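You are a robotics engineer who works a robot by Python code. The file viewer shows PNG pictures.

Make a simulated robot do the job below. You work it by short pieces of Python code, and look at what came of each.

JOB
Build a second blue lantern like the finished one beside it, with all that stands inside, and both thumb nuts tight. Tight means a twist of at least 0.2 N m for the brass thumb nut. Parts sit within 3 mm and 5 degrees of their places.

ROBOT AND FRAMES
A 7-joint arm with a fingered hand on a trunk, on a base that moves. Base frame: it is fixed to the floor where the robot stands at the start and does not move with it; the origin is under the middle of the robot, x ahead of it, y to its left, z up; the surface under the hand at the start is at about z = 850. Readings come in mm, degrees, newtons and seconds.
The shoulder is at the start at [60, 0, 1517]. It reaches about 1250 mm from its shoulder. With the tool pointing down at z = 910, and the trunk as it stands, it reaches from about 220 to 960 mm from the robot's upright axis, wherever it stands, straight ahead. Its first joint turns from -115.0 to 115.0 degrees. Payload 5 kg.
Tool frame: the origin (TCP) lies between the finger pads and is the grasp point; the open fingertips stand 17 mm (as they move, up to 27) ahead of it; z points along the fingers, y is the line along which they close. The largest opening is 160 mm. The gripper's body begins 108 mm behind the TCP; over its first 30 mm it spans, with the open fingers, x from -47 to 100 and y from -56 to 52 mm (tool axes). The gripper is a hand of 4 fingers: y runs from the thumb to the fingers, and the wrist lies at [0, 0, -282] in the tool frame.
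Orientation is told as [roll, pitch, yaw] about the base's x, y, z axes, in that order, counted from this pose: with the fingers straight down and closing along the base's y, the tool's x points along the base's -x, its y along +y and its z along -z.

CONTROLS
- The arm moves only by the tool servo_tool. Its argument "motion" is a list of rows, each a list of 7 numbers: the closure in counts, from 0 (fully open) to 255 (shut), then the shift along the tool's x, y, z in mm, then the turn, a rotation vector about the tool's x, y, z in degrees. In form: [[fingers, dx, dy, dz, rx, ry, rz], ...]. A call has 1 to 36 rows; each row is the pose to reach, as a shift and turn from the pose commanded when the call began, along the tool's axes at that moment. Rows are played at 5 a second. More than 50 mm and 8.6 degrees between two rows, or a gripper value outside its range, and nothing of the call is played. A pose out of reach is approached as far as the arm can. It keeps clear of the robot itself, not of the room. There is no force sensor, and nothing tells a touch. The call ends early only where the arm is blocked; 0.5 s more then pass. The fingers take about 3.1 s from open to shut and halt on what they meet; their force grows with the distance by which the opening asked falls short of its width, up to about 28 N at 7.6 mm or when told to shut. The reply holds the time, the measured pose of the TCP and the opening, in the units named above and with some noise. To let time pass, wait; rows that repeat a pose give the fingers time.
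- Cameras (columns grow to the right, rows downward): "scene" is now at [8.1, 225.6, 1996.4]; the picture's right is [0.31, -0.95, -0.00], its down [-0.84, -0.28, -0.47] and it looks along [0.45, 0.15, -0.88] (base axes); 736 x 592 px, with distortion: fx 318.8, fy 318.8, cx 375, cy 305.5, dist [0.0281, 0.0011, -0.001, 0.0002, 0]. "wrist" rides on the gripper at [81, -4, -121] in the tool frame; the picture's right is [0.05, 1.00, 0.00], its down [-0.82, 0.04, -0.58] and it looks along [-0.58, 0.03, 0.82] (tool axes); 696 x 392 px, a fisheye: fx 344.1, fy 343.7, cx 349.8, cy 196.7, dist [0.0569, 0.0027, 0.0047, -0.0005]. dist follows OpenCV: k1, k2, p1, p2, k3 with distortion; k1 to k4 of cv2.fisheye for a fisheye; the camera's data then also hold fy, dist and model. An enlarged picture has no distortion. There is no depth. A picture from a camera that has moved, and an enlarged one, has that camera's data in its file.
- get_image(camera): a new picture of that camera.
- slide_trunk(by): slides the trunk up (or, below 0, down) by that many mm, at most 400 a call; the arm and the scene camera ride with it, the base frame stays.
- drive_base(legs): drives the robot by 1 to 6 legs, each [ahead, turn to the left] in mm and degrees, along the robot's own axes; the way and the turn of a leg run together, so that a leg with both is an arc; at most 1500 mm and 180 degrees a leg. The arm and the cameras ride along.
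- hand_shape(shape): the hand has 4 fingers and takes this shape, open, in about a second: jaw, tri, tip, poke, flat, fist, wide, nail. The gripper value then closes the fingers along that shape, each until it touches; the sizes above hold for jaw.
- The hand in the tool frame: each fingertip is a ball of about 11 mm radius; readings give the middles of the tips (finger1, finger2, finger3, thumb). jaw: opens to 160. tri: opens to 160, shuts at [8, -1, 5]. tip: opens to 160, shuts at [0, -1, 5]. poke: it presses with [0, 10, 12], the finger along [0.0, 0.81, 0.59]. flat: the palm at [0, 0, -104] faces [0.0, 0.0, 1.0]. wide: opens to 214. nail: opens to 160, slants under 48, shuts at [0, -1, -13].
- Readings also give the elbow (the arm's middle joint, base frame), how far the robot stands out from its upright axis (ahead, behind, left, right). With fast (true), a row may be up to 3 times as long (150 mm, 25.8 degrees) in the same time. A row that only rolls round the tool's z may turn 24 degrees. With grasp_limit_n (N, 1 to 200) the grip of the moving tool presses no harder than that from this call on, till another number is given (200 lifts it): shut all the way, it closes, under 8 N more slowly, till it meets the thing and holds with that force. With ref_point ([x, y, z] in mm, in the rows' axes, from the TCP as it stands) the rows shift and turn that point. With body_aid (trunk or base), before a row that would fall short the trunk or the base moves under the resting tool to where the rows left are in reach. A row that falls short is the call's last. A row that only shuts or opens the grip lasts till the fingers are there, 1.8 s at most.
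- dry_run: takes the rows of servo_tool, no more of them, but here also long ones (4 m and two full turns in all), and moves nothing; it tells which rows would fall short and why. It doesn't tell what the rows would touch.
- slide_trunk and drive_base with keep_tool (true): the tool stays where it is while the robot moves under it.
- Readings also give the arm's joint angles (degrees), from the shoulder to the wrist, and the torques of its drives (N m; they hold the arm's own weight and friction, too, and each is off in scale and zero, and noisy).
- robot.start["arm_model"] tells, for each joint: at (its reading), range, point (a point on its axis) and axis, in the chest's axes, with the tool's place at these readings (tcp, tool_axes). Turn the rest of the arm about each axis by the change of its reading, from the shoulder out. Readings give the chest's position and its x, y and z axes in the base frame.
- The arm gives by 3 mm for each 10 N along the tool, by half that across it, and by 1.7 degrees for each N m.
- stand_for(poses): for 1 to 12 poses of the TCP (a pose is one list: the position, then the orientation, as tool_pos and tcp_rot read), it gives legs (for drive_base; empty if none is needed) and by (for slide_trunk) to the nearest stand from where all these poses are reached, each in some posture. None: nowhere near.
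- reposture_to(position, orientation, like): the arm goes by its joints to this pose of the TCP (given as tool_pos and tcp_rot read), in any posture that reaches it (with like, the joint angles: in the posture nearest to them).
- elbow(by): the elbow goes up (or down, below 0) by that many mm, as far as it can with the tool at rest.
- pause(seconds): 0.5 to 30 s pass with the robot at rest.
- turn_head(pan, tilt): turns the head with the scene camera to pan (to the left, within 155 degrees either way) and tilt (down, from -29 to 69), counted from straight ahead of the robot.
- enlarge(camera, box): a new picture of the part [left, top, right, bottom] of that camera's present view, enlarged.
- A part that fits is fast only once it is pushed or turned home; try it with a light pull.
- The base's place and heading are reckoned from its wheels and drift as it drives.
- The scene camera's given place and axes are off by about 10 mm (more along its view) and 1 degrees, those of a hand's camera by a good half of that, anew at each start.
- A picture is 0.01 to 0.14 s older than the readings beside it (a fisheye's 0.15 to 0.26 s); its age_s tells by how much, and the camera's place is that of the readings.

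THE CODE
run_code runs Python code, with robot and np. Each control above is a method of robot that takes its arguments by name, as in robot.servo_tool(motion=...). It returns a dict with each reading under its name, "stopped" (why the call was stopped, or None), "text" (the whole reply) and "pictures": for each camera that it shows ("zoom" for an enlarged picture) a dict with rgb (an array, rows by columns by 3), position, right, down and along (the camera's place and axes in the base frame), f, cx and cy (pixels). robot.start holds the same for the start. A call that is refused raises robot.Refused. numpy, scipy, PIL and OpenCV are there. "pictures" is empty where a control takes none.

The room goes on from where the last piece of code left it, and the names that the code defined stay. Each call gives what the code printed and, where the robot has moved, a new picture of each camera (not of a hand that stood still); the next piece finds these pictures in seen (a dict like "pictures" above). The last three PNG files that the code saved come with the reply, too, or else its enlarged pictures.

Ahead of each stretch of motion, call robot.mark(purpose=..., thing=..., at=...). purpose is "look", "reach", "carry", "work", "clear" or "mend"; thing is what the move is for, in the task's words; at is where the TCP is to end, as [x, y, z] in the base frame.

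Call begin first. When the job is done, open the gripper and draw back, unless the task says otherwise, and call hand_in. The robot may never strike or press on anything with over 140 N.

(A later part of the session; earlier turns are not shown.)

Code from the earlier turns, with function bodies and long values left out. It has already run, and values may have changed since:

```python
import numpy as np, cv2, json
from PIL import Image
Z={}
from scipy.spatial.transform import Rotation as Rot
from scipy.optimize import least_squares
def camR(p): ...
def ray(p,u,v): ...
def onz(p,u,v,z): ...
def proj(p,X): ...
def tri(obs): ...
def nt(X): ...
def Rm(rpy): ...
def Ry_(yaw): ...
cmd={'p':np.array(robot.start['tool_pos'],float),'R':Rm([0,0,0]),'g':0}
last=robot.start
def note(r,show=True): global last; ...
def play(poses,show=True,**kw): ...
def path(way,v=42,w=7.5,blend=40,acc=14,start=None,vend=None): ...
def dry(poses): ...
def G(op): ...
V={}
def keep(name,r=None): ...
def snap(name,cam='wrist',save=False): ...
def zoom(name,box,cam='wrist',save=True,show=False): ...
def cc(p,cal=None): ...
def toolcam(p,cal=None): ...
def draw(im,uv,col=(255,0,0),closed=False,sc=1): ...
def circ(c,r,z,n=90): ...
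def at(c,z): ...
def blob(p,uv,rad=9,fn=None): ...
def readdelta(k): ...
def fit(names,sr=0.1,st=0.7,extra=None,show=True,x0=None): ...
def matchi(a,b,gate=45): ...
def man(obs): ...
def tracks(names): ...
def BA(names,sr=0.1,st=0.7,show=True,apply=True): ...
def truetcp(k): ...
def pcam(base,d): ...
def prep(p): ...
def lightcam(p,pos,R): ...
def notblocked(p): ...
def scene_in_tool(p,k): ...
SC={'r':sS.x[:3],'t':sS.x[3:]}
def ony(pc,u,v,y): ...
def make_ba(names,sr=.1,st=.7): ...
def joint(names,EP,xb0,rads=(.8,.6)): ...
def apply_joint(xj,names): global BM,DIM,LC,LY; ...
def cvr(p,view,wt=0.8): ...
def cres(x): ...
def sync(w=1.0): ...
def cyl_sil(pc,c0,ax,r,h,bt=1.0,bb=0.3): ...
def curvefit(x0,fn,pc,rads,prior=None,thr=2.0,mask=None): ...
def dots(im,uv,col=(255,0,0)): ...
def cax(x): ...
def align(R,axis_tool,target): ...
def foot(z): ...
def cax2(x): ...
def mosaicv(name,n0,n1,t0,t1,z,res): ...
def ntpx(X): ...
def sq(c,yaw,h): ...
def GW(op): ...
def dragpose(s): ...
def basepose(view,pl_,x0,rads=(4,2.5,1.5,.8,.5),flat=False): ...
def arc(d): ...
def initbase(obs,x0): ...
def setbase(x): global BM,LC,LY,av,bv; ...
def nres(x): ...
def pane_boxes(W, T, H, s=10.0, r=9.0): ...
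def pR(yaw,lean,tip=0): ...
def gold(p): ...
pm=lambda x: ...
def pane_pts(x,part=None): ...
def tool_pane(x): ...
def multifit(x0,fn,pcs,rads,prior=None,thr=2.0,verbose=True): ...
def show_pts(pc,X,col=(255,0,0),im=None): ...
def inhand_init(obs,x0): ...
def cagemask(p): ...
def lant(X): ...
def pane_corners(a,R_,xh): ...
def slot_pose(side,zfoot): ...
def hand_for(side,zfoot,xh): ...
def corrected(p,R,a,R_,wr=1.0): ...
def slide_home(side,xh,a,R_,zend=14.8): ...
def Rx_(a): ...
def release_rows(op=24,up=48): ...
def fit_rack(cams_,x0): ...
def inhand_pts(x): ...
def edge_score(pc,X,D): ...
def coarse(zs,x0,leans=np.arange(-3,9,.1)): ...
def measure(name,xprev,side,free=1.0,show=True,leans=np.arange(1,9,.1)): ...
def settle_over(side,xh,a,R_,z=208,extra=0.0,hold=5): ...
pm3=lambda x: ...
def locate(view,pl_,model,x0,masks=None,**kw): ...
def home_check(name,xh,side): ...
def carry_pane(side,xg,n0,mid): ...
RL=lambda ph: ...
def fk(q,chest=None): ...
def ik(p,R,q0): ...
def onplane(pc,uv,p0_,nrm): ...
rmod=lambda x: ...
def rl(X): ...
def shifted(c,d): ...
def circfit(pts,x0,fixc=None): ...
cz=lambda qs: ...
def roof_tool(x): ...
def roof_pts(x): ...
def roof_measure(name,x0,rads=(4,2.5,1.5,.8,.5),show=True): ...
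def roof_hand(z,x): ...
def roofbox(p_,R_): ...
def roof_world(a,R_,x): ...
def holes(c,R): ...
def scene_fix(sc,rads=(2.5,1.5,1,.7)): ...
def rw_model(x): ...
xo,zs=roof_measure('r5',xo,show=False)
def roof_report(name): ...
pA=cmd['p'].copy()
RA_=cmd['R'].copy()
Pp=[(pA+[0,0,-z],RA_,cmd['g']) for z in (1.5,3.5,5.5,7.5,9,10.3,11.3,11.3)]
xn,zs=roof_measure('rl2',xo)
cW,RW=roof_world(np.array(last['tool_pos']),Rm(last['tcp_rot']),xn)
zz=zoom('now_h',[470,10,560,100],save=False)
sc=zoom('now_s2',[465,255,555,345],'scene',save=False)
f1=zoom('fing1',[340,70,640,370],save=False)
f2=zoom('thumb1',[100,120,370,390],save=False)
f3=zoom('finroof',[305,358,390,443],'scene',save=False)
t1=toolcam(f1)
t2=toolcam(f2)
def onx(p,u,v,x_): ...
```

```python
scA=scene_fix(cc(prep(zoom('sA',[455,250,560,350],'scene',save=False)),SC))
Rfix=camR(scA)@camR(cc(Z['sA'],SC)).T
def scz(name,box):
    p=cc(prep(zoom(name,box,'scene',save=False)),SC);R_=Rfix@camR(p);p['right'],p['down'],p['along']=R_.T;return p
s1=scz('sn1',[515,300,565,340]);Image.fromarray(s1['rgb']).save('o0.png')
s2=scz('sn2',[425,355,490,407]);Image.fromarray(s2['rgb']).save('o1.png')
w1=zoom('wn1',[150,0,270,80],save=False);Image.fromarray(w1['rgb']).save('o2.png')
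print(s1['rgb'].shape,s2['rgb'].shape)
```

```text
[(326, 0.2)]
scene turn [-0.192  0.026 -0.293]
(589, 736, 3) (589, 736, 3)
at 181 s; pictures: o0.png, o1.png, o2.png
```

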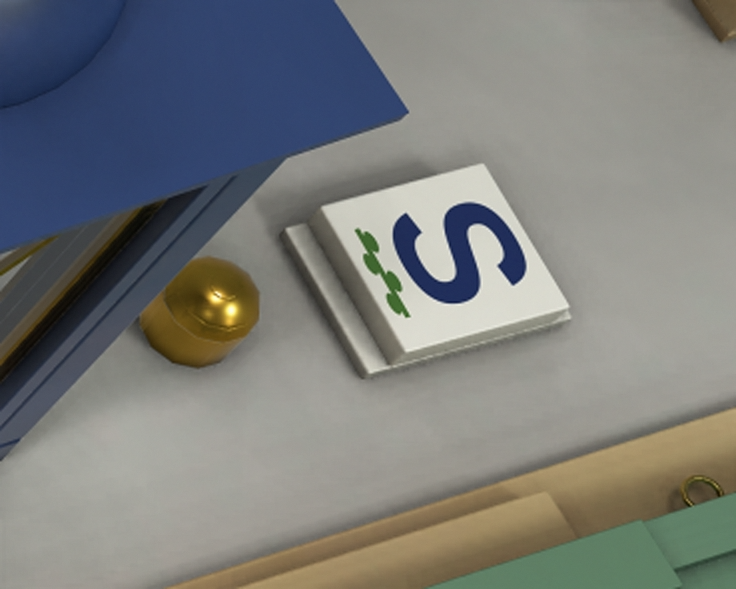

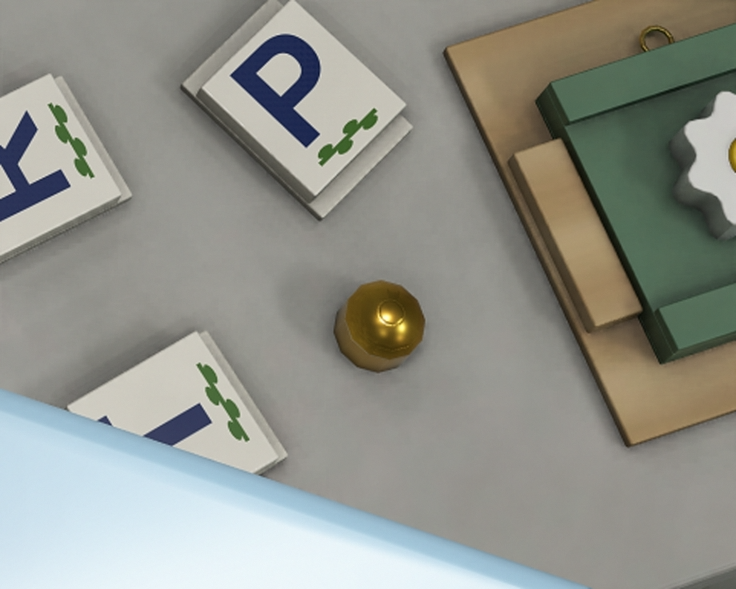

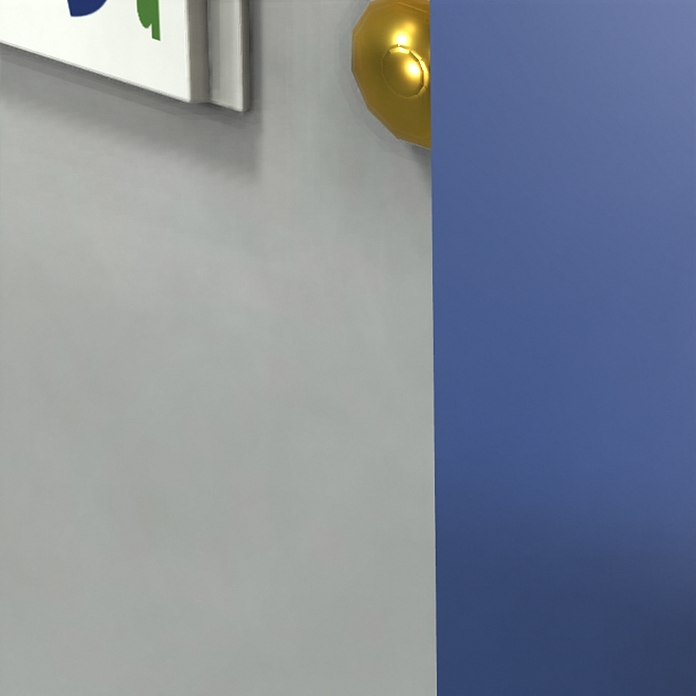

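```python
ZT=849.5
def L_(X): return lant(X)[0].round(1)
print('nut1 top',onz(s1,219,303,ZT+25.6).round(1),L_(onz(s1,219,303,ZT+25.6)))
for z_ in(3,4,5): print('flange',z_,L_(onz(s1,285,228,ZT+z_)),L_(onz(s1,368,374,ZT+z_)),L_(onz(s1,571,317,ZT+z_)))
print('flange bottom',L_(onz(s1,279,236,ZT)),L_(onz(s1,361,379,ZT)))
print('top',[L_(onz(s1,u,v,ZT+12)) for u,v in((322,205),(405,356),(569,307),(484,164))])
w1c=cvr(w1,'rl2',1.0)
print('w nut top',L_(onz(w1c,406,71,ZT+25.6)),'flange',L_(onz(w1c,245,109,ZT+4)),'top',L_(onz(w1c,189,100,ZT+12)))
print('tri flange',lant(tri([(s1,285,228),(w1c,245,109)])[0]),'top',lant(tri([(s1,322,205),(w1c,189,100)])[0]),'nut',lant(tri([(s1,219,303),(w1c,406,71)])[0]))
N2=onz(s2,391,313,ZT+25.6);print('nut2',N2.round(1),nt(N2).round(1))
for nm,u,v,z_ in(('P',321,217,4),('P2',412,126,4),('Ptop',316,194,12),('T',286,455,4),('T2',206,333,4),('tray',630,445,6),('tray2',446,49,6),('R',131,197,4)):
    X_=onz(s2,u,v,ZT+z_);print(nm,(nt(X_)-nt(N2)).round(1))
print('tray near nut1',L_(onz(s1,170,589,ZT+6)),L_(onz(s1,736,408,ZT+6)))
```

```text
nut1 top [ 718.3 -162.6  875.1] [-59.8 137.2  26.1]
flange 3 [-39.4 181.5   3.5] [-85.  178.6   3.5] [-88.1 240.2   3.5]
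flange 4 [-39.7 180.8   4.5] [-85.3 178.    4.5] [-88.4 239.5   4.5]
flange 5 [-40.  180.1   5.5] [-85.5 177.3   5.5] [-88.6 238.7   5.5]
flange bottom [-40.1 180.6   0.5] [-84.9 178.1   0.5]
top [array([-39.2, 188.7,  12.5]), array([-85.9, 184.9,  12.5]), array([-87.6, 234.8,  12.5]), array([-42.7, 237.7,  12.5])]
Traceback (most recent call last):
  File "code106", line 7, in <module>
    w1c=cvr(w1,'rl2',1.0)
  File "code36", line 4, in cvr
    d=readdelta(view)*wt;return cc(p,{'r':CAL['r']+d[:3],'t':CAL['t']+d[3:]})
      ~~~~~~~~~^^^^^^
  File "code24", line 9, in readdelta
    v=V[k];p=v['w'];R=camR(p);R2=v['R']@MR;o2=v['p']+v['R']@MT
             ~^^^^^
KeyError: 'w'
at 181 s; pictures: none, as the robot has not moved
```

```python
def keepw(name):
    keep(name);V[name]['w']=snap(name+'w')
keepw('rl2')
print(readdelta('rl2'))
w1c=cvr(w1,'rl2',1.0)
print('w nut top',L_(onz(w1c,406,71,ZT+25.6)),'flange',L_(onz(w1c,245,109,ZT+4)),'top',L_(onz(w1c,189,100,ZT+12)))
print('tri flange',lant(tri([(s1,285,228),(w1c,245,109)])[0]),'top',lant(tri([(s1,322,205),(w1c,189,100)])[0]),'nut',lant(tri([(s1,219,303),(w1c,406,71)])[0]))
N2=onz(s2,391,313,ZT+25.6);print('nut2',N2.round(1),nt(N2).round(1))
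for nm,u,v,z_ in(('P',321,217,4),('P2',412,126,4),('Ptop',316,194,12),('T',286,455,4),('T2',206,333,4),('tray',630,445,6),('tray2',446,49,6),('R',131,197,4)):
    X_=onz(s2,u,v,ZT+z_);print(nm,(nt(X_)-nt(N2)).round(1))
print('tray near nut1',L_(onz(s1,170,589,ZT+6)),L_(onz(s1,736,408,ZT+6)))
print(L_([725.0,-164.3,850]))
```

```text
[ 0.147 -0.09  -0.091 -0.665  1.478 -0.385]
w nut top [-54.3 142.7  26.1] flange [-38.8 181.5   4.5] top [-38.7 189.1  12.5]
tri flange [[-38.585 182.884   1.3  ]] top [[-38.566 189.971  10.642]] nut [[-53.787 148.839   7.586]]
nut2 [385.3  42.5 875.1] [333.6 197.3 875.1]
P [ 39.4  -1.5 -21.6]
P2 [ 58.6  39.7 -21.6]
Ptop [ 45.3  -2.5 -13.6]
T [-27.7 -43.4 -21.6]
T2 [ 15.6 -52.3 -21.6]
tray [-57.7  60.9 -19.6]
tray2 [ 78.9  60.9 -19.6]
R [ 64.2 -58.  -21.6]
tray near nut1 [-122.9   92.9    6.5] [-126.5  264.3    6.5]
[-55.6 142.7   1. ]
at 181 s; pictures: none, as the robot has not moved
```

```python
def nut_draw(pc,c_,z0,im=None,col=(0,255,0)):
    im=pc['rgb'].copy() if im is None else im
    for r_,z_ in((12.3,0),(12.3,16.5),(3,25.6)): draw(im,proj(pc,circ(c_,r_,z0+z_)),col)
    return im
N1=np.array([725.0,-164.3,0])
s1b=scz('sn1b',[520,312,538,330]);s2b=scz('sn2b',[450,375,468,393]);s3b=scz('sn3b',[320,418,338,436])
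Image.fromarray(np.hstack([nut_draw(s1b,N1,ZT),nut_draw(s2b,N2,ZT)])).save('o0.png')
Image.fromarray(nut_draw(w1c,N1,ZT)).save('o1.png')
print([ (k,Z[k]['rgb'].shape) for k in Z if 'n' in k and k[0] not in 'rd'][:60])
```

```text
[('m6n', (696, 696, 3)), ('now_w', (392, 696, 3)), ('now_s', (592, 736, 3)), ('now_h', (696, 696, 3)), ('now_s2', (589, 736, 3)), ('fing1', (696, 696, 3)), ('finroof', (589, 736, 3)), ('sn1', (589, 736, 3)), ('sn2', (589, 736, 3)), ('wn1', (696, 696, 3)), ('sn1b', (589, 736, 3)), ('sn2b', (589, 736, 3)), ('sn3b', (589, 736, 3))]
at 181 s; pictures: o0.png, o1.png
```

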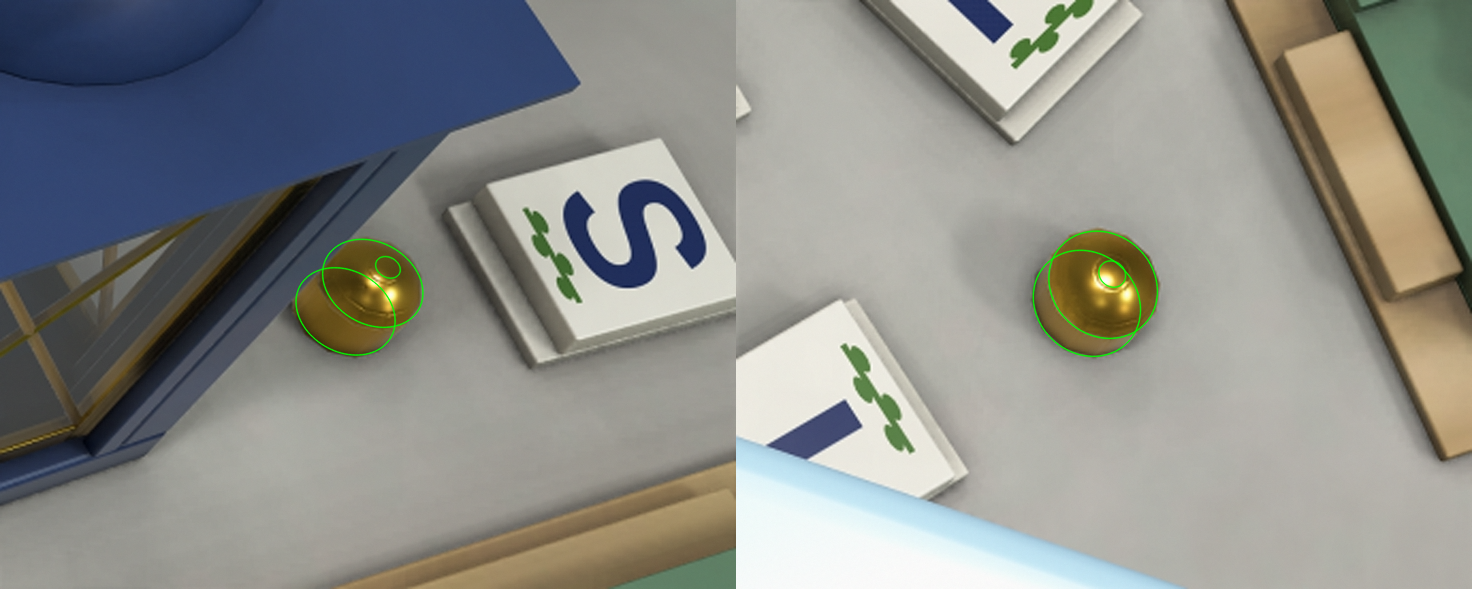

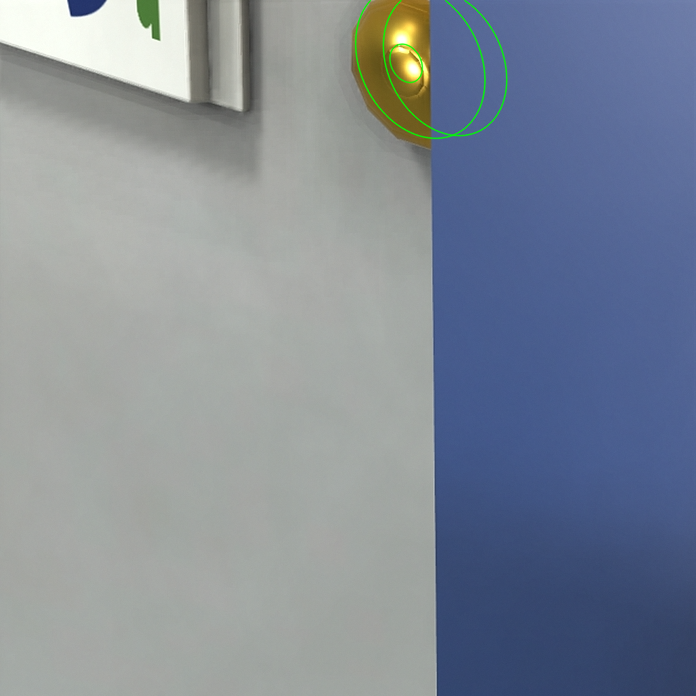

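```python
sh=scz('shand',[490,185,600,300]);im=sh['rgb'].copy()
pT=np.array(last['tool_pos']);RT=Rm(last['tcp_rot'])
for z_ in range(-100,-321,-20):
    X_=np.array([[x_,0,z_] for x_ in (-70,70)])@RT.T+pT;uv=proj(sh,X_);draw(im,uv,(255,255,0));cv2.putText(im,str(z_),(int(uv[0,0])-45,int(uv[0,1])),0,.45,(255,0,0),1)
for x_ in(-60,-40,0,40,60):
    draw(im,proj(sh,np.array([[x_,0,z_] for z_ in (-100,-320)])@RT.T+pT),(255,0,0) if x_ else (0,255,0))
Image.fromarray(np.hstack([sh['rgb'],im])).save('o0.png');print((sh['position']-pT)@RT)
```

```text
[ 276.045  707.709 -871.515]
at 181 s; pictures: o0.png
```

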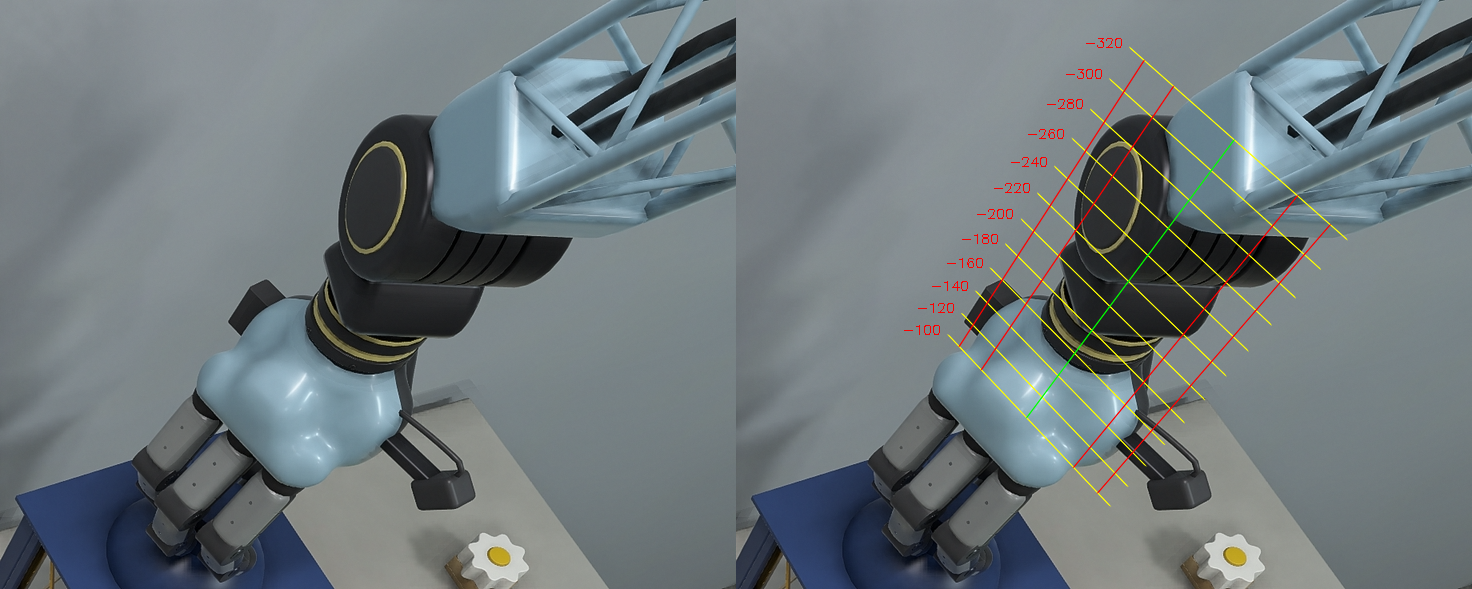

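```python
pA=cmd['p'].copy();RA_=cmd['R'].copy()
Rn2=Ry_(48)
rel=[(pA,RA_,G(30)),(pA+[0,0,.5],RA_,G(48)),(pA+[0,0,1],RA_,G(62))]
way=[(pA+[0,0,52],RA_,G(62),25),([560,5,1160],Rn2,G(50)),([440,30,1085],Rn2,G(42)),(at(N2,995),Rn2,G(40)),(at(N2,920),Rn2,G(40),30)]
Pp=rel+path(way,blend=[22,50,50,40,0],start=rel[-1]);Pp.append(Pp[-1])
print(len(Pp));dry(Pp)
for p_,R_,g_ in Pp: print(p_.round(0),round(160*(1-g_/255)),end='; ')
```

```text
20
every row is in reach
fingertips at the last pose, as now bent (base frame): [[357.0, 26.0, 917.0], [362.0, 62.0, 912.0], [397.0, 70.0, 917.0], [401.0, 27.0, 916.0]]
[ 686.  -22. 1112.] 30; [ 686.  -22. 1113.] 48; [ 686.  -22. 1113.] 62; [ 686.  -22. 1122.] 62; [ 686.  -22. 1142.] 62; [ 676.  -19. 1162.] 61; [ 644.  -13. 1163.] 58; [ 605.   -4. 1162.] 54; [ 566.    4. 1155.] 51; [ 530.   11. 1141.] 48; [ 496.   18. 1120.] 46; [ 464.   25. 1099.] 44; [ 435.   31. 1072.] 42; [ 412.   36. 1040.] 41; [ 394.   40. 1006.] 40; [387.  42. 977.] 40; [385.  43. 949.] 40; [385.  43. 928.] 40; [385.  43. 920.] 40; [385.  43. 920.] 40;
at 181 s; pictures: scene, wrist
```

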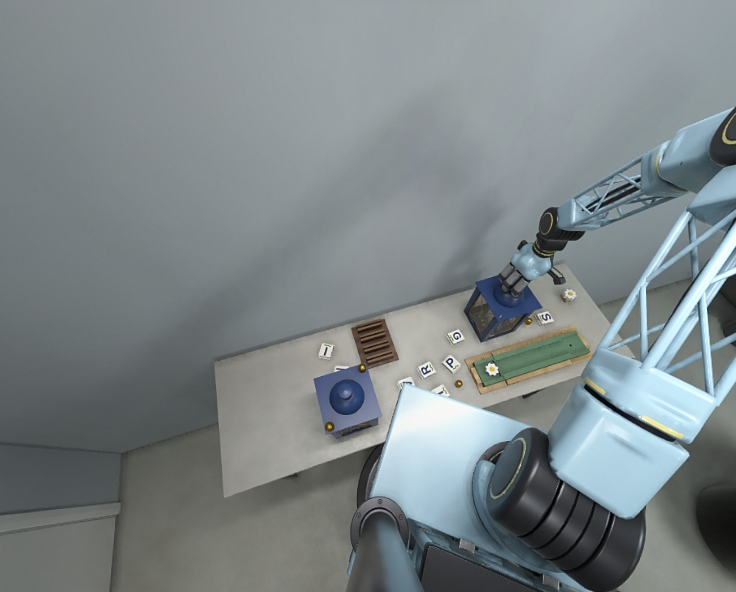

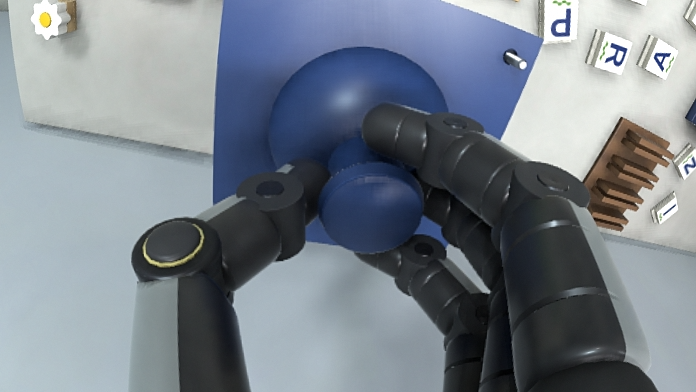

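```python
robot.mark(purpose='clear',thing='roof',at=[686,-22,1163])
play([(pA,RA_,G(62))],show=False);print(last['opening'],last['fingertips'])
robot.mark(purpose='reach',thing='brass thumb nut',at=[385,42.5,868.5])
Pp=path(way,blend=[22,50,50,40,0]);Pp.append(Pp[-1])
play(Pp);keepw('n1')
zn=zoom('n1z',[280,70,420,210],save=False);Image.fromarray(zn['rgb']).save('o0.png')
sL=scz('sL',[460,262,550,345]);Image.fromarray(sL['rgb']).save('o1.png')
```

```text
61.9 [[30.4, 41.1, 6.7], [0.4, 42.6, 5.9], [-30.2, 41.8, 5.6], [0.2, -43.8, 4.2]]
t 186.5 stopped None pos [385.0, 41.4, 919.2] nt [332.736 198.055 919.2  ] rot [0.2, -0.1, 48.0] open 40.6
  cmd [385.262  42.523 920.   ] [ 0.  0. 48.] q [-17.2, 72.3, -8.1, 133.9, -17.6, -27.1, -107.5] 
  tau [-0.14, -31.05, -2.67, 6.66, 0.37, 0.09, 0.04] tips [[29.8, 30.7, 6.1], [-0.1, 30.2, 5.7], [-29.9, 30.4, 6.1], [-0.1, -32.8, 4.3]] elbow [529.3, 138.9, 1630.3] 507.0 chest 1520.2
at 187 s; pictures: scene, wrist, o0.png, o1.png
```

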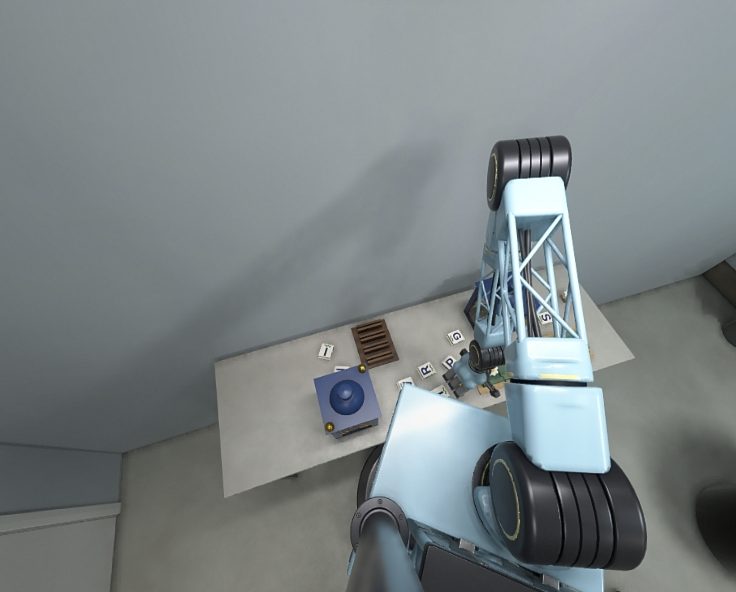

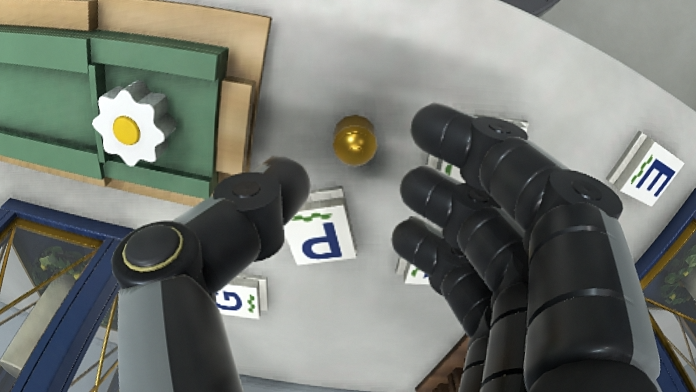

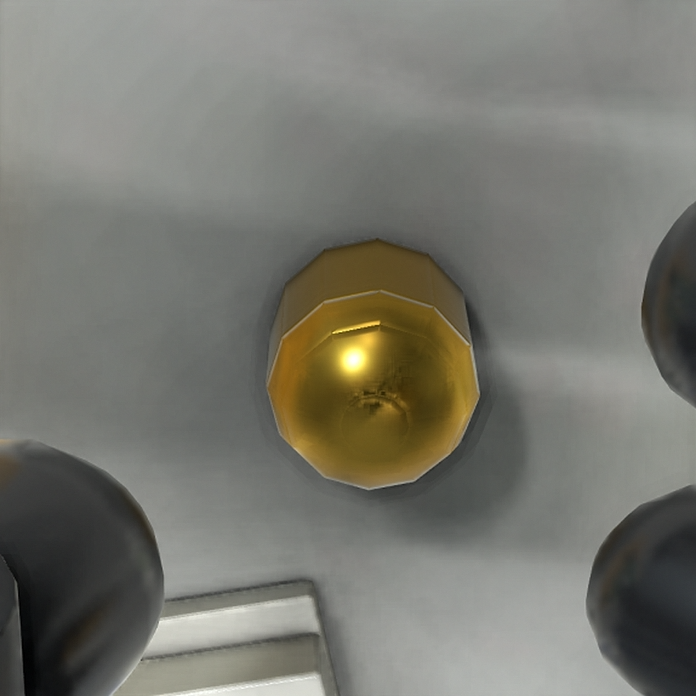

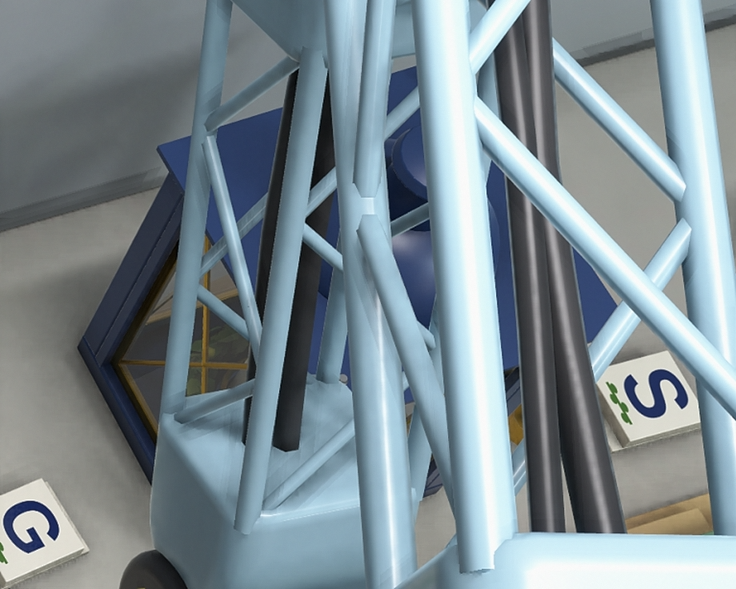

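```python
wc=cvr(prep(zn),'n1',1.0)
top_=np.array([(382,291),(434,307),(470,345),(479,394),(460,442),(414,481),(370,489),(320,473),(283,435),(268,383),(282,337),(327,302)],float)
bot_={0:(378,239),1:(429,255),2:(464,292),11:(324,250),10:(286,284)}
def res(x):
    e=[]
    for k in range(12):
        a_=np.radians(x[2]-30*k);q=[x[0]+x[3]*np.cos(a_),x[1]+x[3]*np.sin(a_)]
        e+=list(proj(wc,q+[ZT+x[4]])[0]-top_[k])
        if k in bot_: e+=list(proj(wc,q+[ZT])[0]-bot_[k])
    return np.array(e)
best=min((least_squares(res,[385,42,a0,12.5,16.5],loss='soft_l1') for a0 in range(0,360,60)),key=lambda s:s.cost);print(best.x,best.fun.round(0))
print(readdelta('n1'))
print('P flange corner',onz(wc,312,581,ZT+0).round(1),nt(onz(wc,312,581,ZT))-nt(N2),nt(onz(wc,312,595,ZT+4))-nt(N2),nt(onz(wc,320,668,ZT+12))-nt(N2))
```

```text
[387.493  45.289 228.563  12.726  15.262] [-2. -0.  0.  0.  1.  0. -0. -0.  1.  1. -1. -0.  2.  1.  2. -0.  7. -8.
 -2. -6. -3. -4. -3. -1. -1.  3.  1.  1.  0.  0. -3.  0.  1.  0.]
[-0.092  0.053 -0.055 -1.413 -1.579  1.532]
P flange corner [417.3  69.5 849.5] [ 41.772  -2.312 -25.6  ] [ 41.402  -2.286 -21.6  ] [ 47.489  -5.009 -13.6  ]
at 187 s; pictures: none, as the robot has not moved
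```

```python
Rg2=Ry_(63.6)
N2w=np.array([387.5,45.3,0])
pg=at(N2w,868.2)-Rg2@[0,1.0,0]+[0.2,0.6,0]
robot.mark(purpose='reach',thing='brass thumb nut',at=pg.tolist())
Pp=path([(pg+[0,0,22],Rg2,G(36),20),(pg,Rg2,G(36),9)],v=20,w=7,blend=8,acc=8);Pp.append(Pp[-1]);print(len(Pp))
play(Pp);keepw('n2')
zn=zoom('n2z',[270,110,430,270],save=False);Image.fromarray(zn['rgb']).save('o0.png')
```

```text
8
t 188.2 stopped None pos [388.1, 44.0, 869.3] nt [336.776 197.837 869.3  ] rot [0.0, -0.2, 63.6] open 35.9
  cmd [388.596  45.455 868.2  ] [ 0.   0.  63.6] q [-21.3, 78.9, -10.5, 128.8, -21.5, -29.4, -115.4] 
  tau [0.23, -31.76, -4.16, 5.75, 0.3, 0.03, 0.07] tips [[31.4, 28.9, 7.1], [0.0, 28.1, 6.3], [-30.2, 28.2, 5.9], [-0.3, -30.9, 3.7]] elbow [527.0, 175.3, 1570.8] 527.0 chest 1517.7
at 188 s; pictures: scene, wrist, o0.png
```

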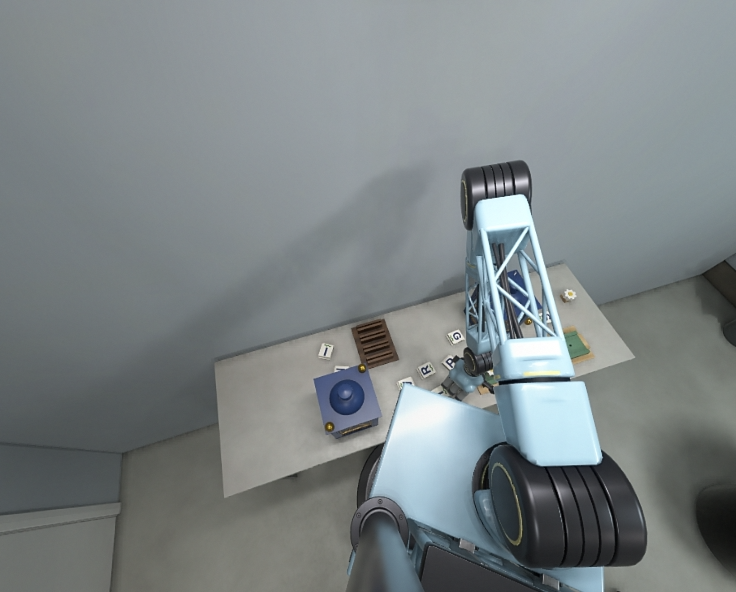

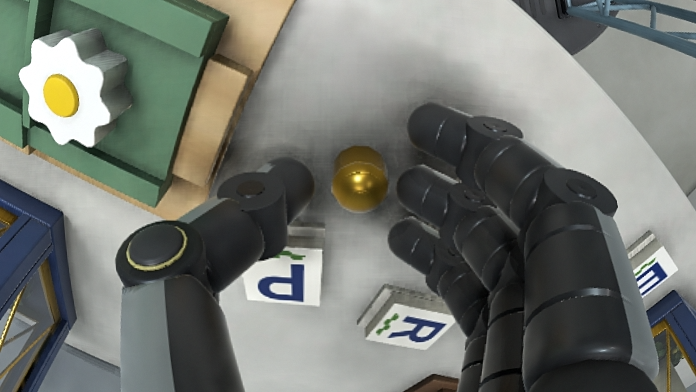

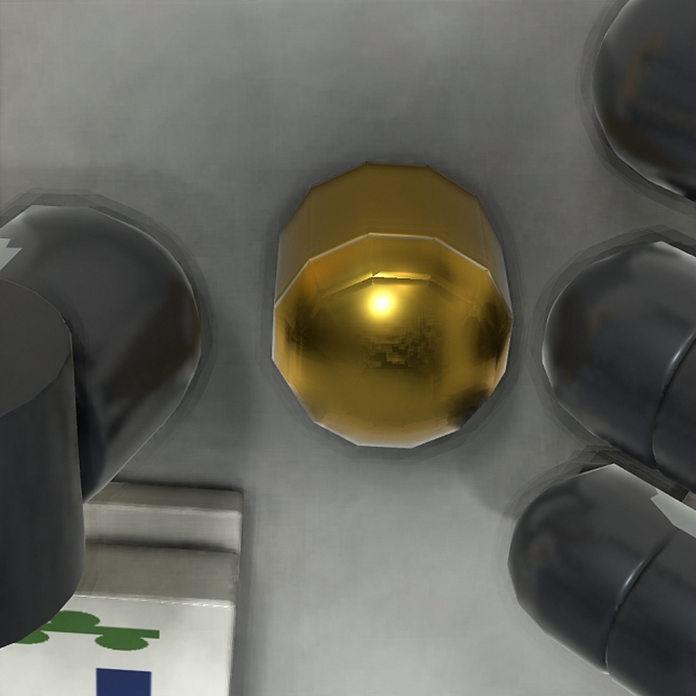

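```python
NR,NH=12.5,15.3
def nut_frame(x): return x[:3],Rot.from_rotvec([x[3],x[4],0],degrees=True).as_matrix()
def nut_pts(x,lim=100):
    # x: centre of the underside in the tool frame, tilt x,y, phase of a vertex, (R,H); nut's up = -z
    c_,R_=nut_frame(x);r_,h_=(x[6],x[7]) if len(x)>6 else (NR,NH);X=[];D=[]
    ph=NPH[0]
    for k in range(12):
        m=(ph+30*k+15+180)%360-180
        a0,a1=np.radians(x[5]+30*k),np.radians(x[5]+30*k+30);A=r_*np.array([np.cos(a0),np.sin(a0),0]);B_=r_*np.array([np.cos(a1),np.sin(a1),0]);dd=(B_-A)/np.linalg.norm(B_-A)
        for s_ in(.15,.32,.5,.68,.85):
            if abs(m)<lim: X.append(A+(B_-A)*s_+[0,0,-h_]);D.append(dd)
            if abs(m)<min(lim,72): X.append(A+(B_-A)*s_);D.append(dd)
    return np.array(X)@R_.T+c_,np.array(D)@R_.T
NPH=[15.]
tA=toolcam(prep(zn))
def manual(tc_,tp,bt,x0,free):
    x0=np.array(x0,float)
    def rs(y):
        x=x0.copy();x[free]=y;c_,R_=nut_frame(x);e=[]
        for dct,z_ in((tp,-x[7]),(bt,0)):
            for k,uv in dct.items():
                a_=np.radians(x[5]+30*k);e+=list(proj(tc_,c_+R_@[x[6]*np.cos(a_),x[6]*np.sin(a_),z_])[0]-uv)
        return np.array(e)
    s_=least_squares(rs,x0[free]);x=x0.copy();x[free]=s_.x;return x,s_.fun
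xm,e=manual(tA,{0:(436,238),-1:(369,233),1:(487,268),2:(511,314),-2:(309,259),-3:(275,304)},{0:(428,166),-1:(369,162),-2:(312,188),-3:(280,231)},[0,0,19,0,0,15,12.5,15.3],[0,1,2,5,7]);print(xm,e.round(0))
xf=multifit(xm,nut_pts,[tA],[.6,.4,.3],prior=lambda x:np.r_[(x[6]-12.5)*50,x[3]*2,x[4]*2]);print(xf)
tB=toolcam(prep(Z['n1z']));NPH=[0.]
xb=multifit([*(Rm(V['n1']['r']['tcp_rot']).T@(at(N2w,ZT)-V['n1']['p'])),0,0,0,12.5,15.3],nut_pts,[tB],[.8,.5,.3],prior=lambda x:np.r_[(x[6]-12.5)*50,x[3]*2,x[4]*2]);print(xb)
imB=show_pts(tB,nut_pts(xb)[0],(0,255,0));NPH=[15.]
Image.fromarray(np.hstack([show_pts(tA,nut_pts(xf)[0],(0,255,0)),imB])).save('o0.png')
print(V['n1']['p']+V['n1']['R']@xb[:3],V['n2']['p']+V['n2']['R']@xf[:3])
```

```text
[ 1.663  1.656 18.941  0.     0.    15.287 12.5   14.856] [-2. -2. -1. -0.  0. -0.  1.  2.  1. -1.  0.  0. -0.  0. -2.  1.  1. -1.
  1. -0.]
n 49 med mm 0.03
[ 2.153  1.417 18.     0.283 -0.266 15.414 12.5   14.859]
n 37 med mm 0.03
[-4.535  0.475 70.933  0.037  0.059 -0.27  12.5   15.186]
[387.58   45.346 848.277] [385.901  42.758 851.292]
at 188 s; pictures: o0.png
```

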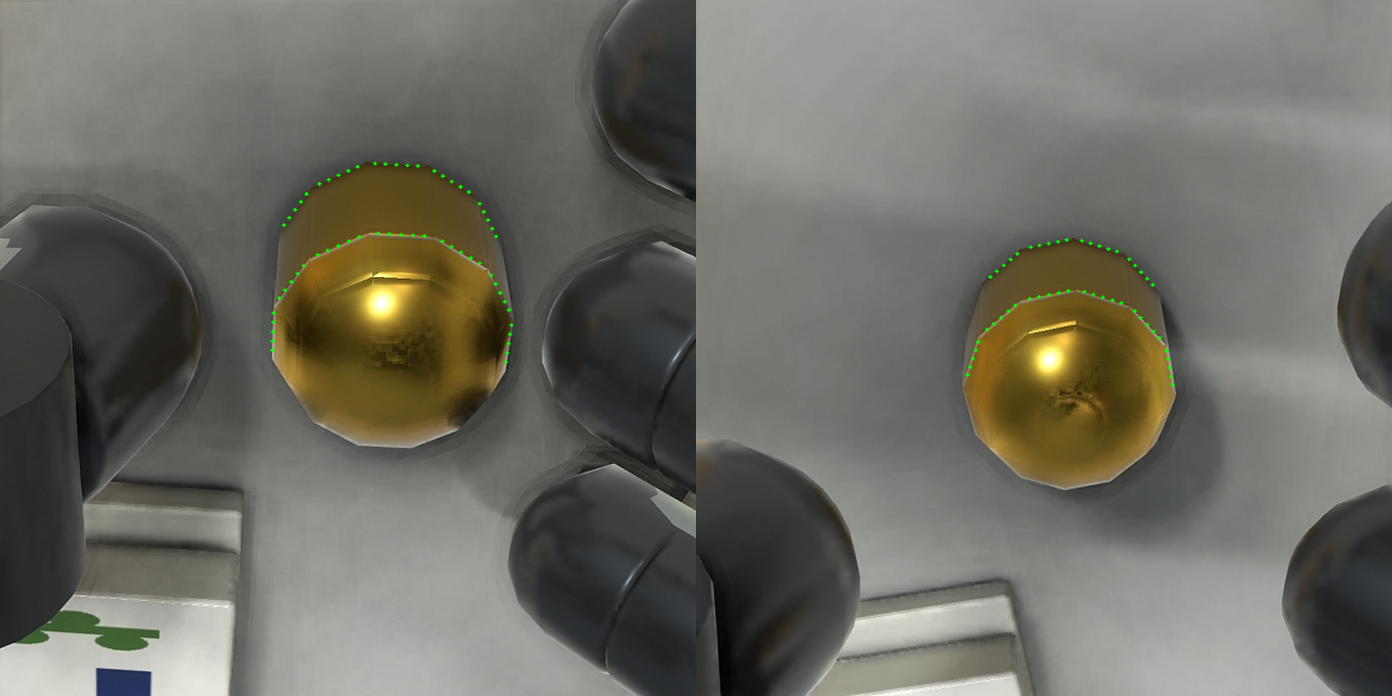

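```python
def ball_sil(pc,c_,r_,n=72):
    w_=pc['position']-np.array(c_,float);D_=np.linalg.norm(w_);e0=w_/D_;e1=np.cross(e0,[0,1,0]);e1/=np.linalg.norm(e1);e2=np.cross(e0,e1);a_=np.linspace(0,2*np.pi,n)
    return c_+e0*r_*r_/D_+r_*np.sqrt(1-(r_/D_)**2)*(np.outer(np.cos(a_),e1)+np.outer(np.sin(a_),e2))
zq=zoom('n2y',[250,80,470,300],save=False);tq=toolcam(prep(zq));im=tq['rgb'].copy()
for c_,r_ in(((30,28.6,6),11),((0,28.6,6),11),((-30,28.6,6),11),((0,-31,4),13)): draw(im,proj(tq,ball_sil(tq,c_,r_)),(0,255,0))
draw(im,proj(tq,np.array([[0,-20,5],[0,20,5]])),(255,0,0))
im=show_pts(tq,nut_pts(xf)[0],(0,255,255),im)
Image.fromarray(im).resize((1392,1392),Image.LANCZOS).save('o0.png')
zn2=zoom('n2z2',[270,110,430,270],save=False);print(multifit(xf,nut_pts,[toolcam(prep(zn2))],[.6,.4,.3],prior=lambda x:np.r_[(x[6]-12.5)*50,x[3]*2,x[4]*2]),zn2.get('age_s'))
```

```text
n 48 med mm 0.03
[ 2.337  1.422 17.622  0.228 -0.361 15.146 12.5   14.869] 0.205
at 188 s; pictures: o0.png
```

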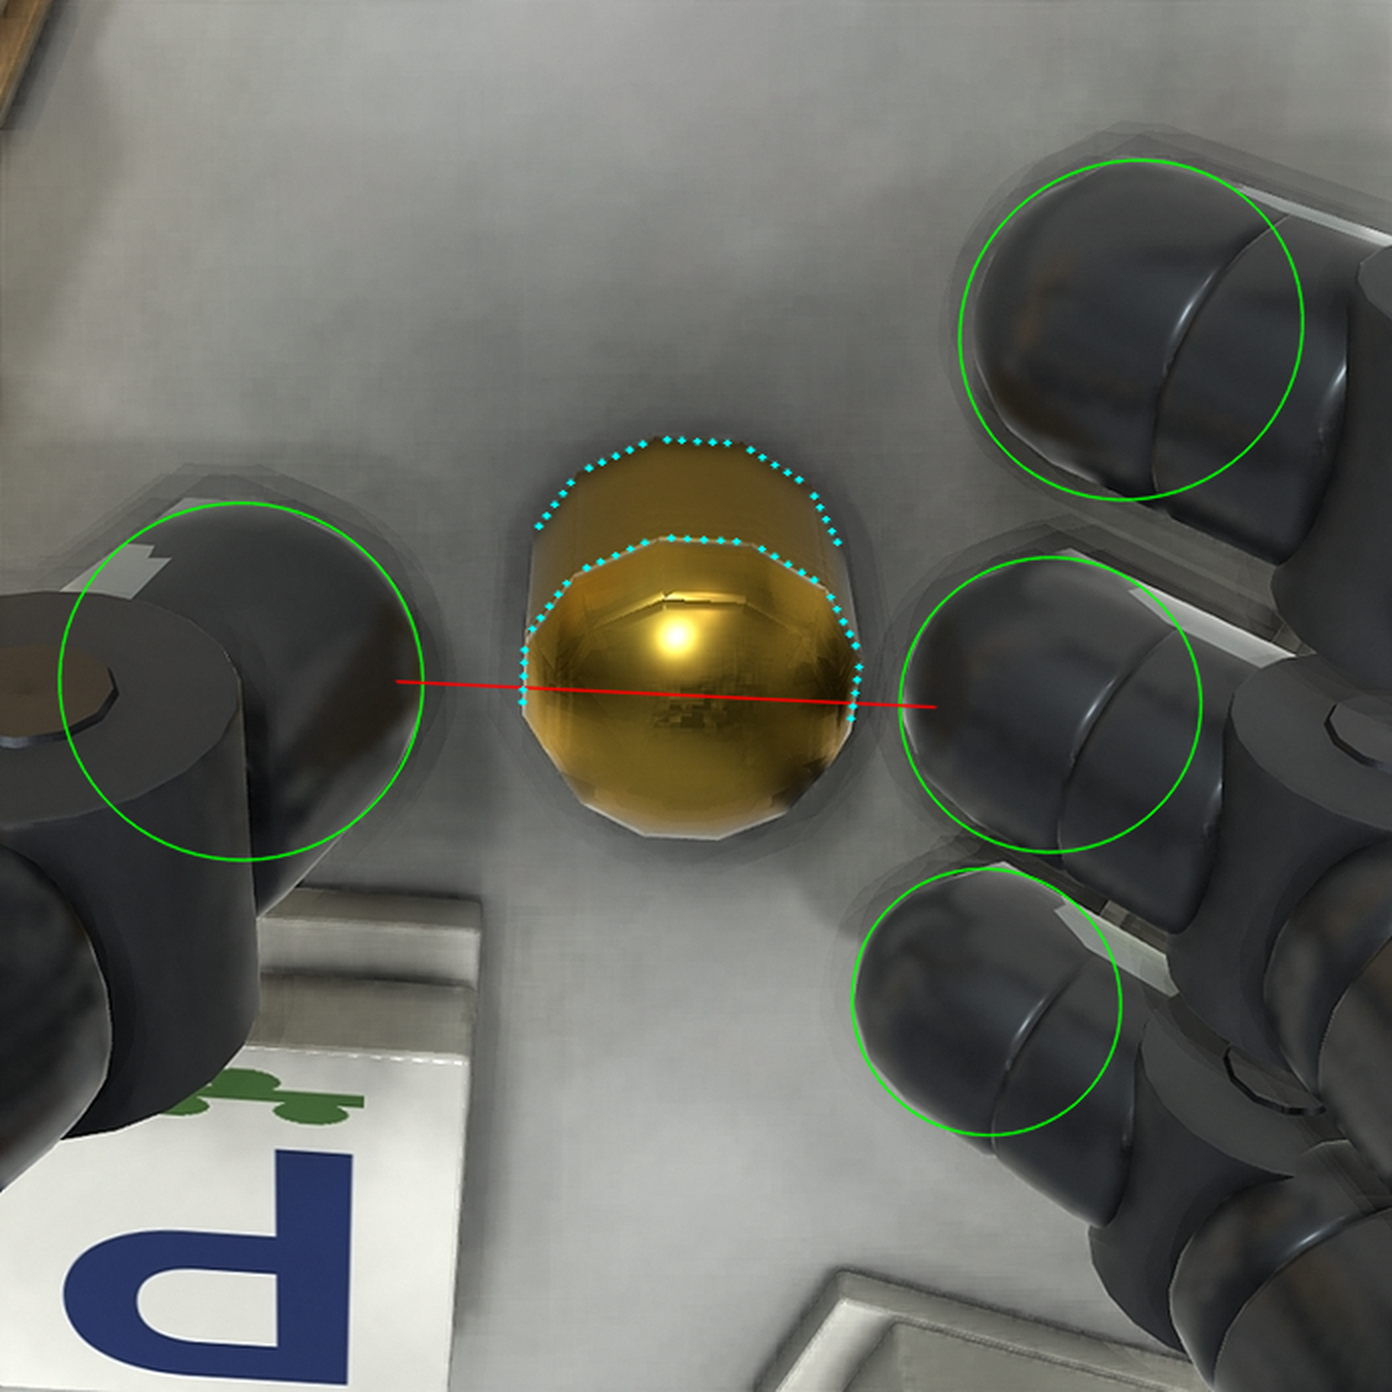

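```python
pg2=cmd['p']+cmd['R']@[1.6,0,0.6]
play([(pg2,Rg2,G(33)),(pg2,Rg2,G(29)),(pg2,Rg2,G(10))],grasp_limit_n=12);keepw('n3')
def nutfit(name,x0,rads=(1.5,1,.6,.4,.3),box=[270,110,430,270],lim=100,fixH=True,z=None):
    zn=zoom(name+'z',box,save=False);tc_=toolcam(prep(zn));NPH[0]=x0[5]
    x0=np.r_[x0[:6],NR,NH]
    x=multifit(x0,lambda x:nut_pts(x,lim),[tc_],list(rads),prior=lambda x:np.r_[(x[6]-NR)*50,(x[7]-NH)*(50 if fixH else 0),x[3]*.02,x[4]*.02,0 if z is None else (x[2]-z)*1.]);print('nut in hand',x.round(2))
    Image.fromarray(np.hstack([tc_['rgb'],show_pts(tc_,nut_pts(x,lim)[0],(0,255,0))])).save('o0.png');return x,tc_
NH=14.9
xN,tc_=nutfit('n3',[0.5,1.5,17.5,0,0,15],rads=(2.5,1.5,1,.6,.4,.3))
```

```text
t 189.5 stopped None pos [387.2, 43.2, 869.1] nt [335.576 197.936 869.1  ] rot [0.0, -0.2, 63.6] open 26.6
  cmd [387.884  44.022 867.6  ] [ 0.   0.  63.6] q [-21.3, 79.1, -10.6, 128.8, -21.5, -29.5, -115.4] 
  tau [-0.7, -30.08, -3.34, 5.55, 0.28, -0.03, 0.09] tips [[30.1, 18.6, 6.4], [-0.7, 25.9, 6.4], [-30.3, 21.2, 6.0], [0.3, -25.0, 4.7]] elbow [525.7, 176.8, 1570.5] 527.0 chest 1517.7
n 52 med mm 0.03
nut in hand [ 0.93  1.6  14.05  0.16 -0.56 15.1  12.5  14.9 ]
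at 189 s; pictures: scene, wrist, o0.png
```

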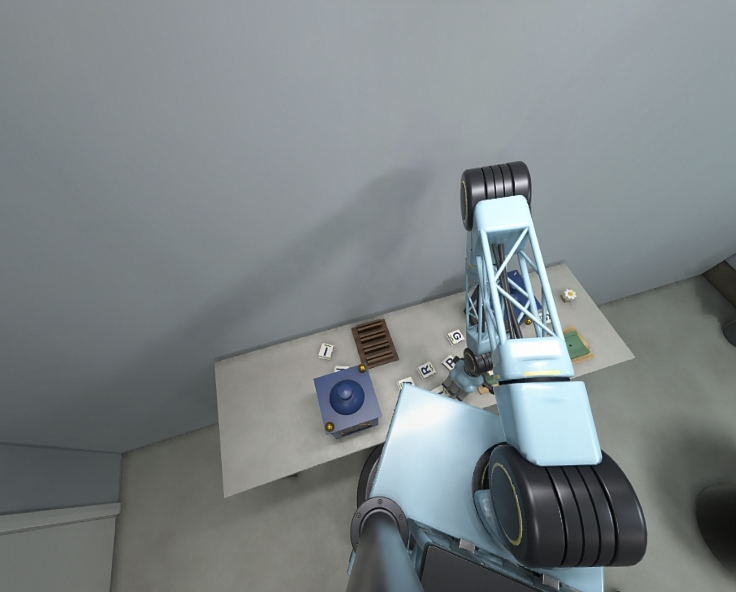

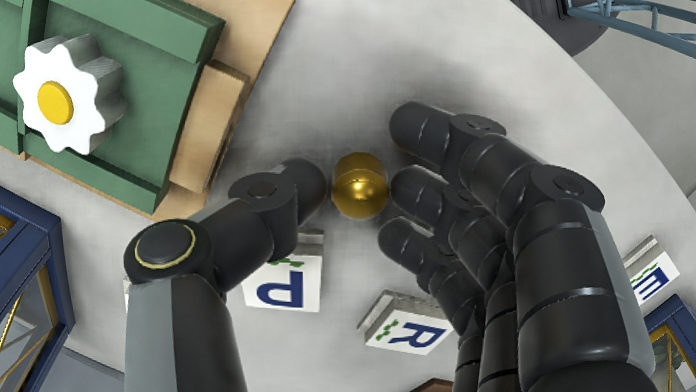

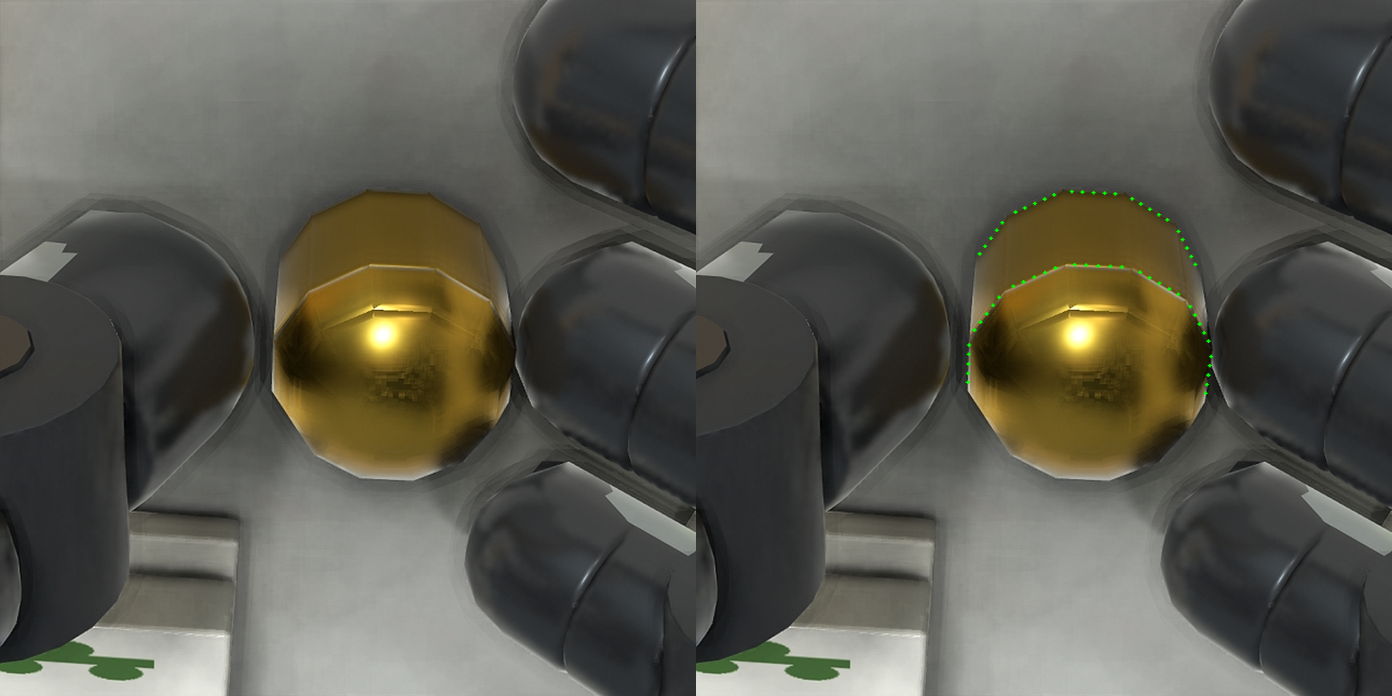

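```python
note(robot.pause(seconds=0.6));keepw('n4')
NR,NH=12.8,15.3
xN,tc_=nutfit('n4',[0,1.6,17.5,0,0,15],rads=(2.5,1.5,1,.6,.4,.3));print(last['text'])
```

```text
t 190.1 stopped None pos [387.5, 43.2, 868.7] nt [335.816 198.116 868.7  ] rot [-0.1, -0.2, 63.6] open 21.8
  cmd [387.884  44.022 867.6  ] [ 0.   0.  63.6] q [-21.3, 79.1, -10.6, 128.7, -21.5, -29.6, -115.4] 
  tau [0.36, -29.97, -3.15, 6.07, 0.04, 0.03, 0.05] tips [[29.1, 14.6, 4.9], [0.3, 23.4, 5.9], [-30.2, 16.9, 4.9], [0.0, -20.6, 3.2]] elbow [525.7, 176.8, 1570.5] 527.0 chest 1517.7
n 49 med mm 0.02
nut in hand [-0.89  2.08 17.12 -0.17 -0.53 15.17 12.8  15.3 ]
time: 190.1
tool_pos: [387.5, 43.2, 868.7]
tcp_rot: [-0.1, -0.2, 63.6]
opening: 21.8
shape: jaw
fingertips: [[29.1, 14.6, 4.9], [0.3, 23.4, 5.9], [-30.2, 16.9, 4.9], [0.0, -20.6, 3.2]]
joint angles: [-21.3, 79.1, -10.6, 128.7, -21.5, -29.6, -115.4]
joint torques: [0.36, -29.97, -3.15, 6.07, 0.04, 0.03, 0.05]
elbow: [525.7, 176.8, 1570.5]
trunk travel left (down, up): [-872.0, 118.0]
robot x, y, heading: [0.9, 3.4, 0.1]
stands out: [617.0, 310.0, 358.0, 350.0]
chest position: [-0.3, 0.5, 1517.7]
chest axes: [[1.0, 0.0, -0.0001], [0.0, 1.0, -0.0002], [0.0001, 0.0002, 1.0]]
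head pan, tilt: [18.2, 61.9]
at 190 s; pictures: scene, wrist, o0.png
```

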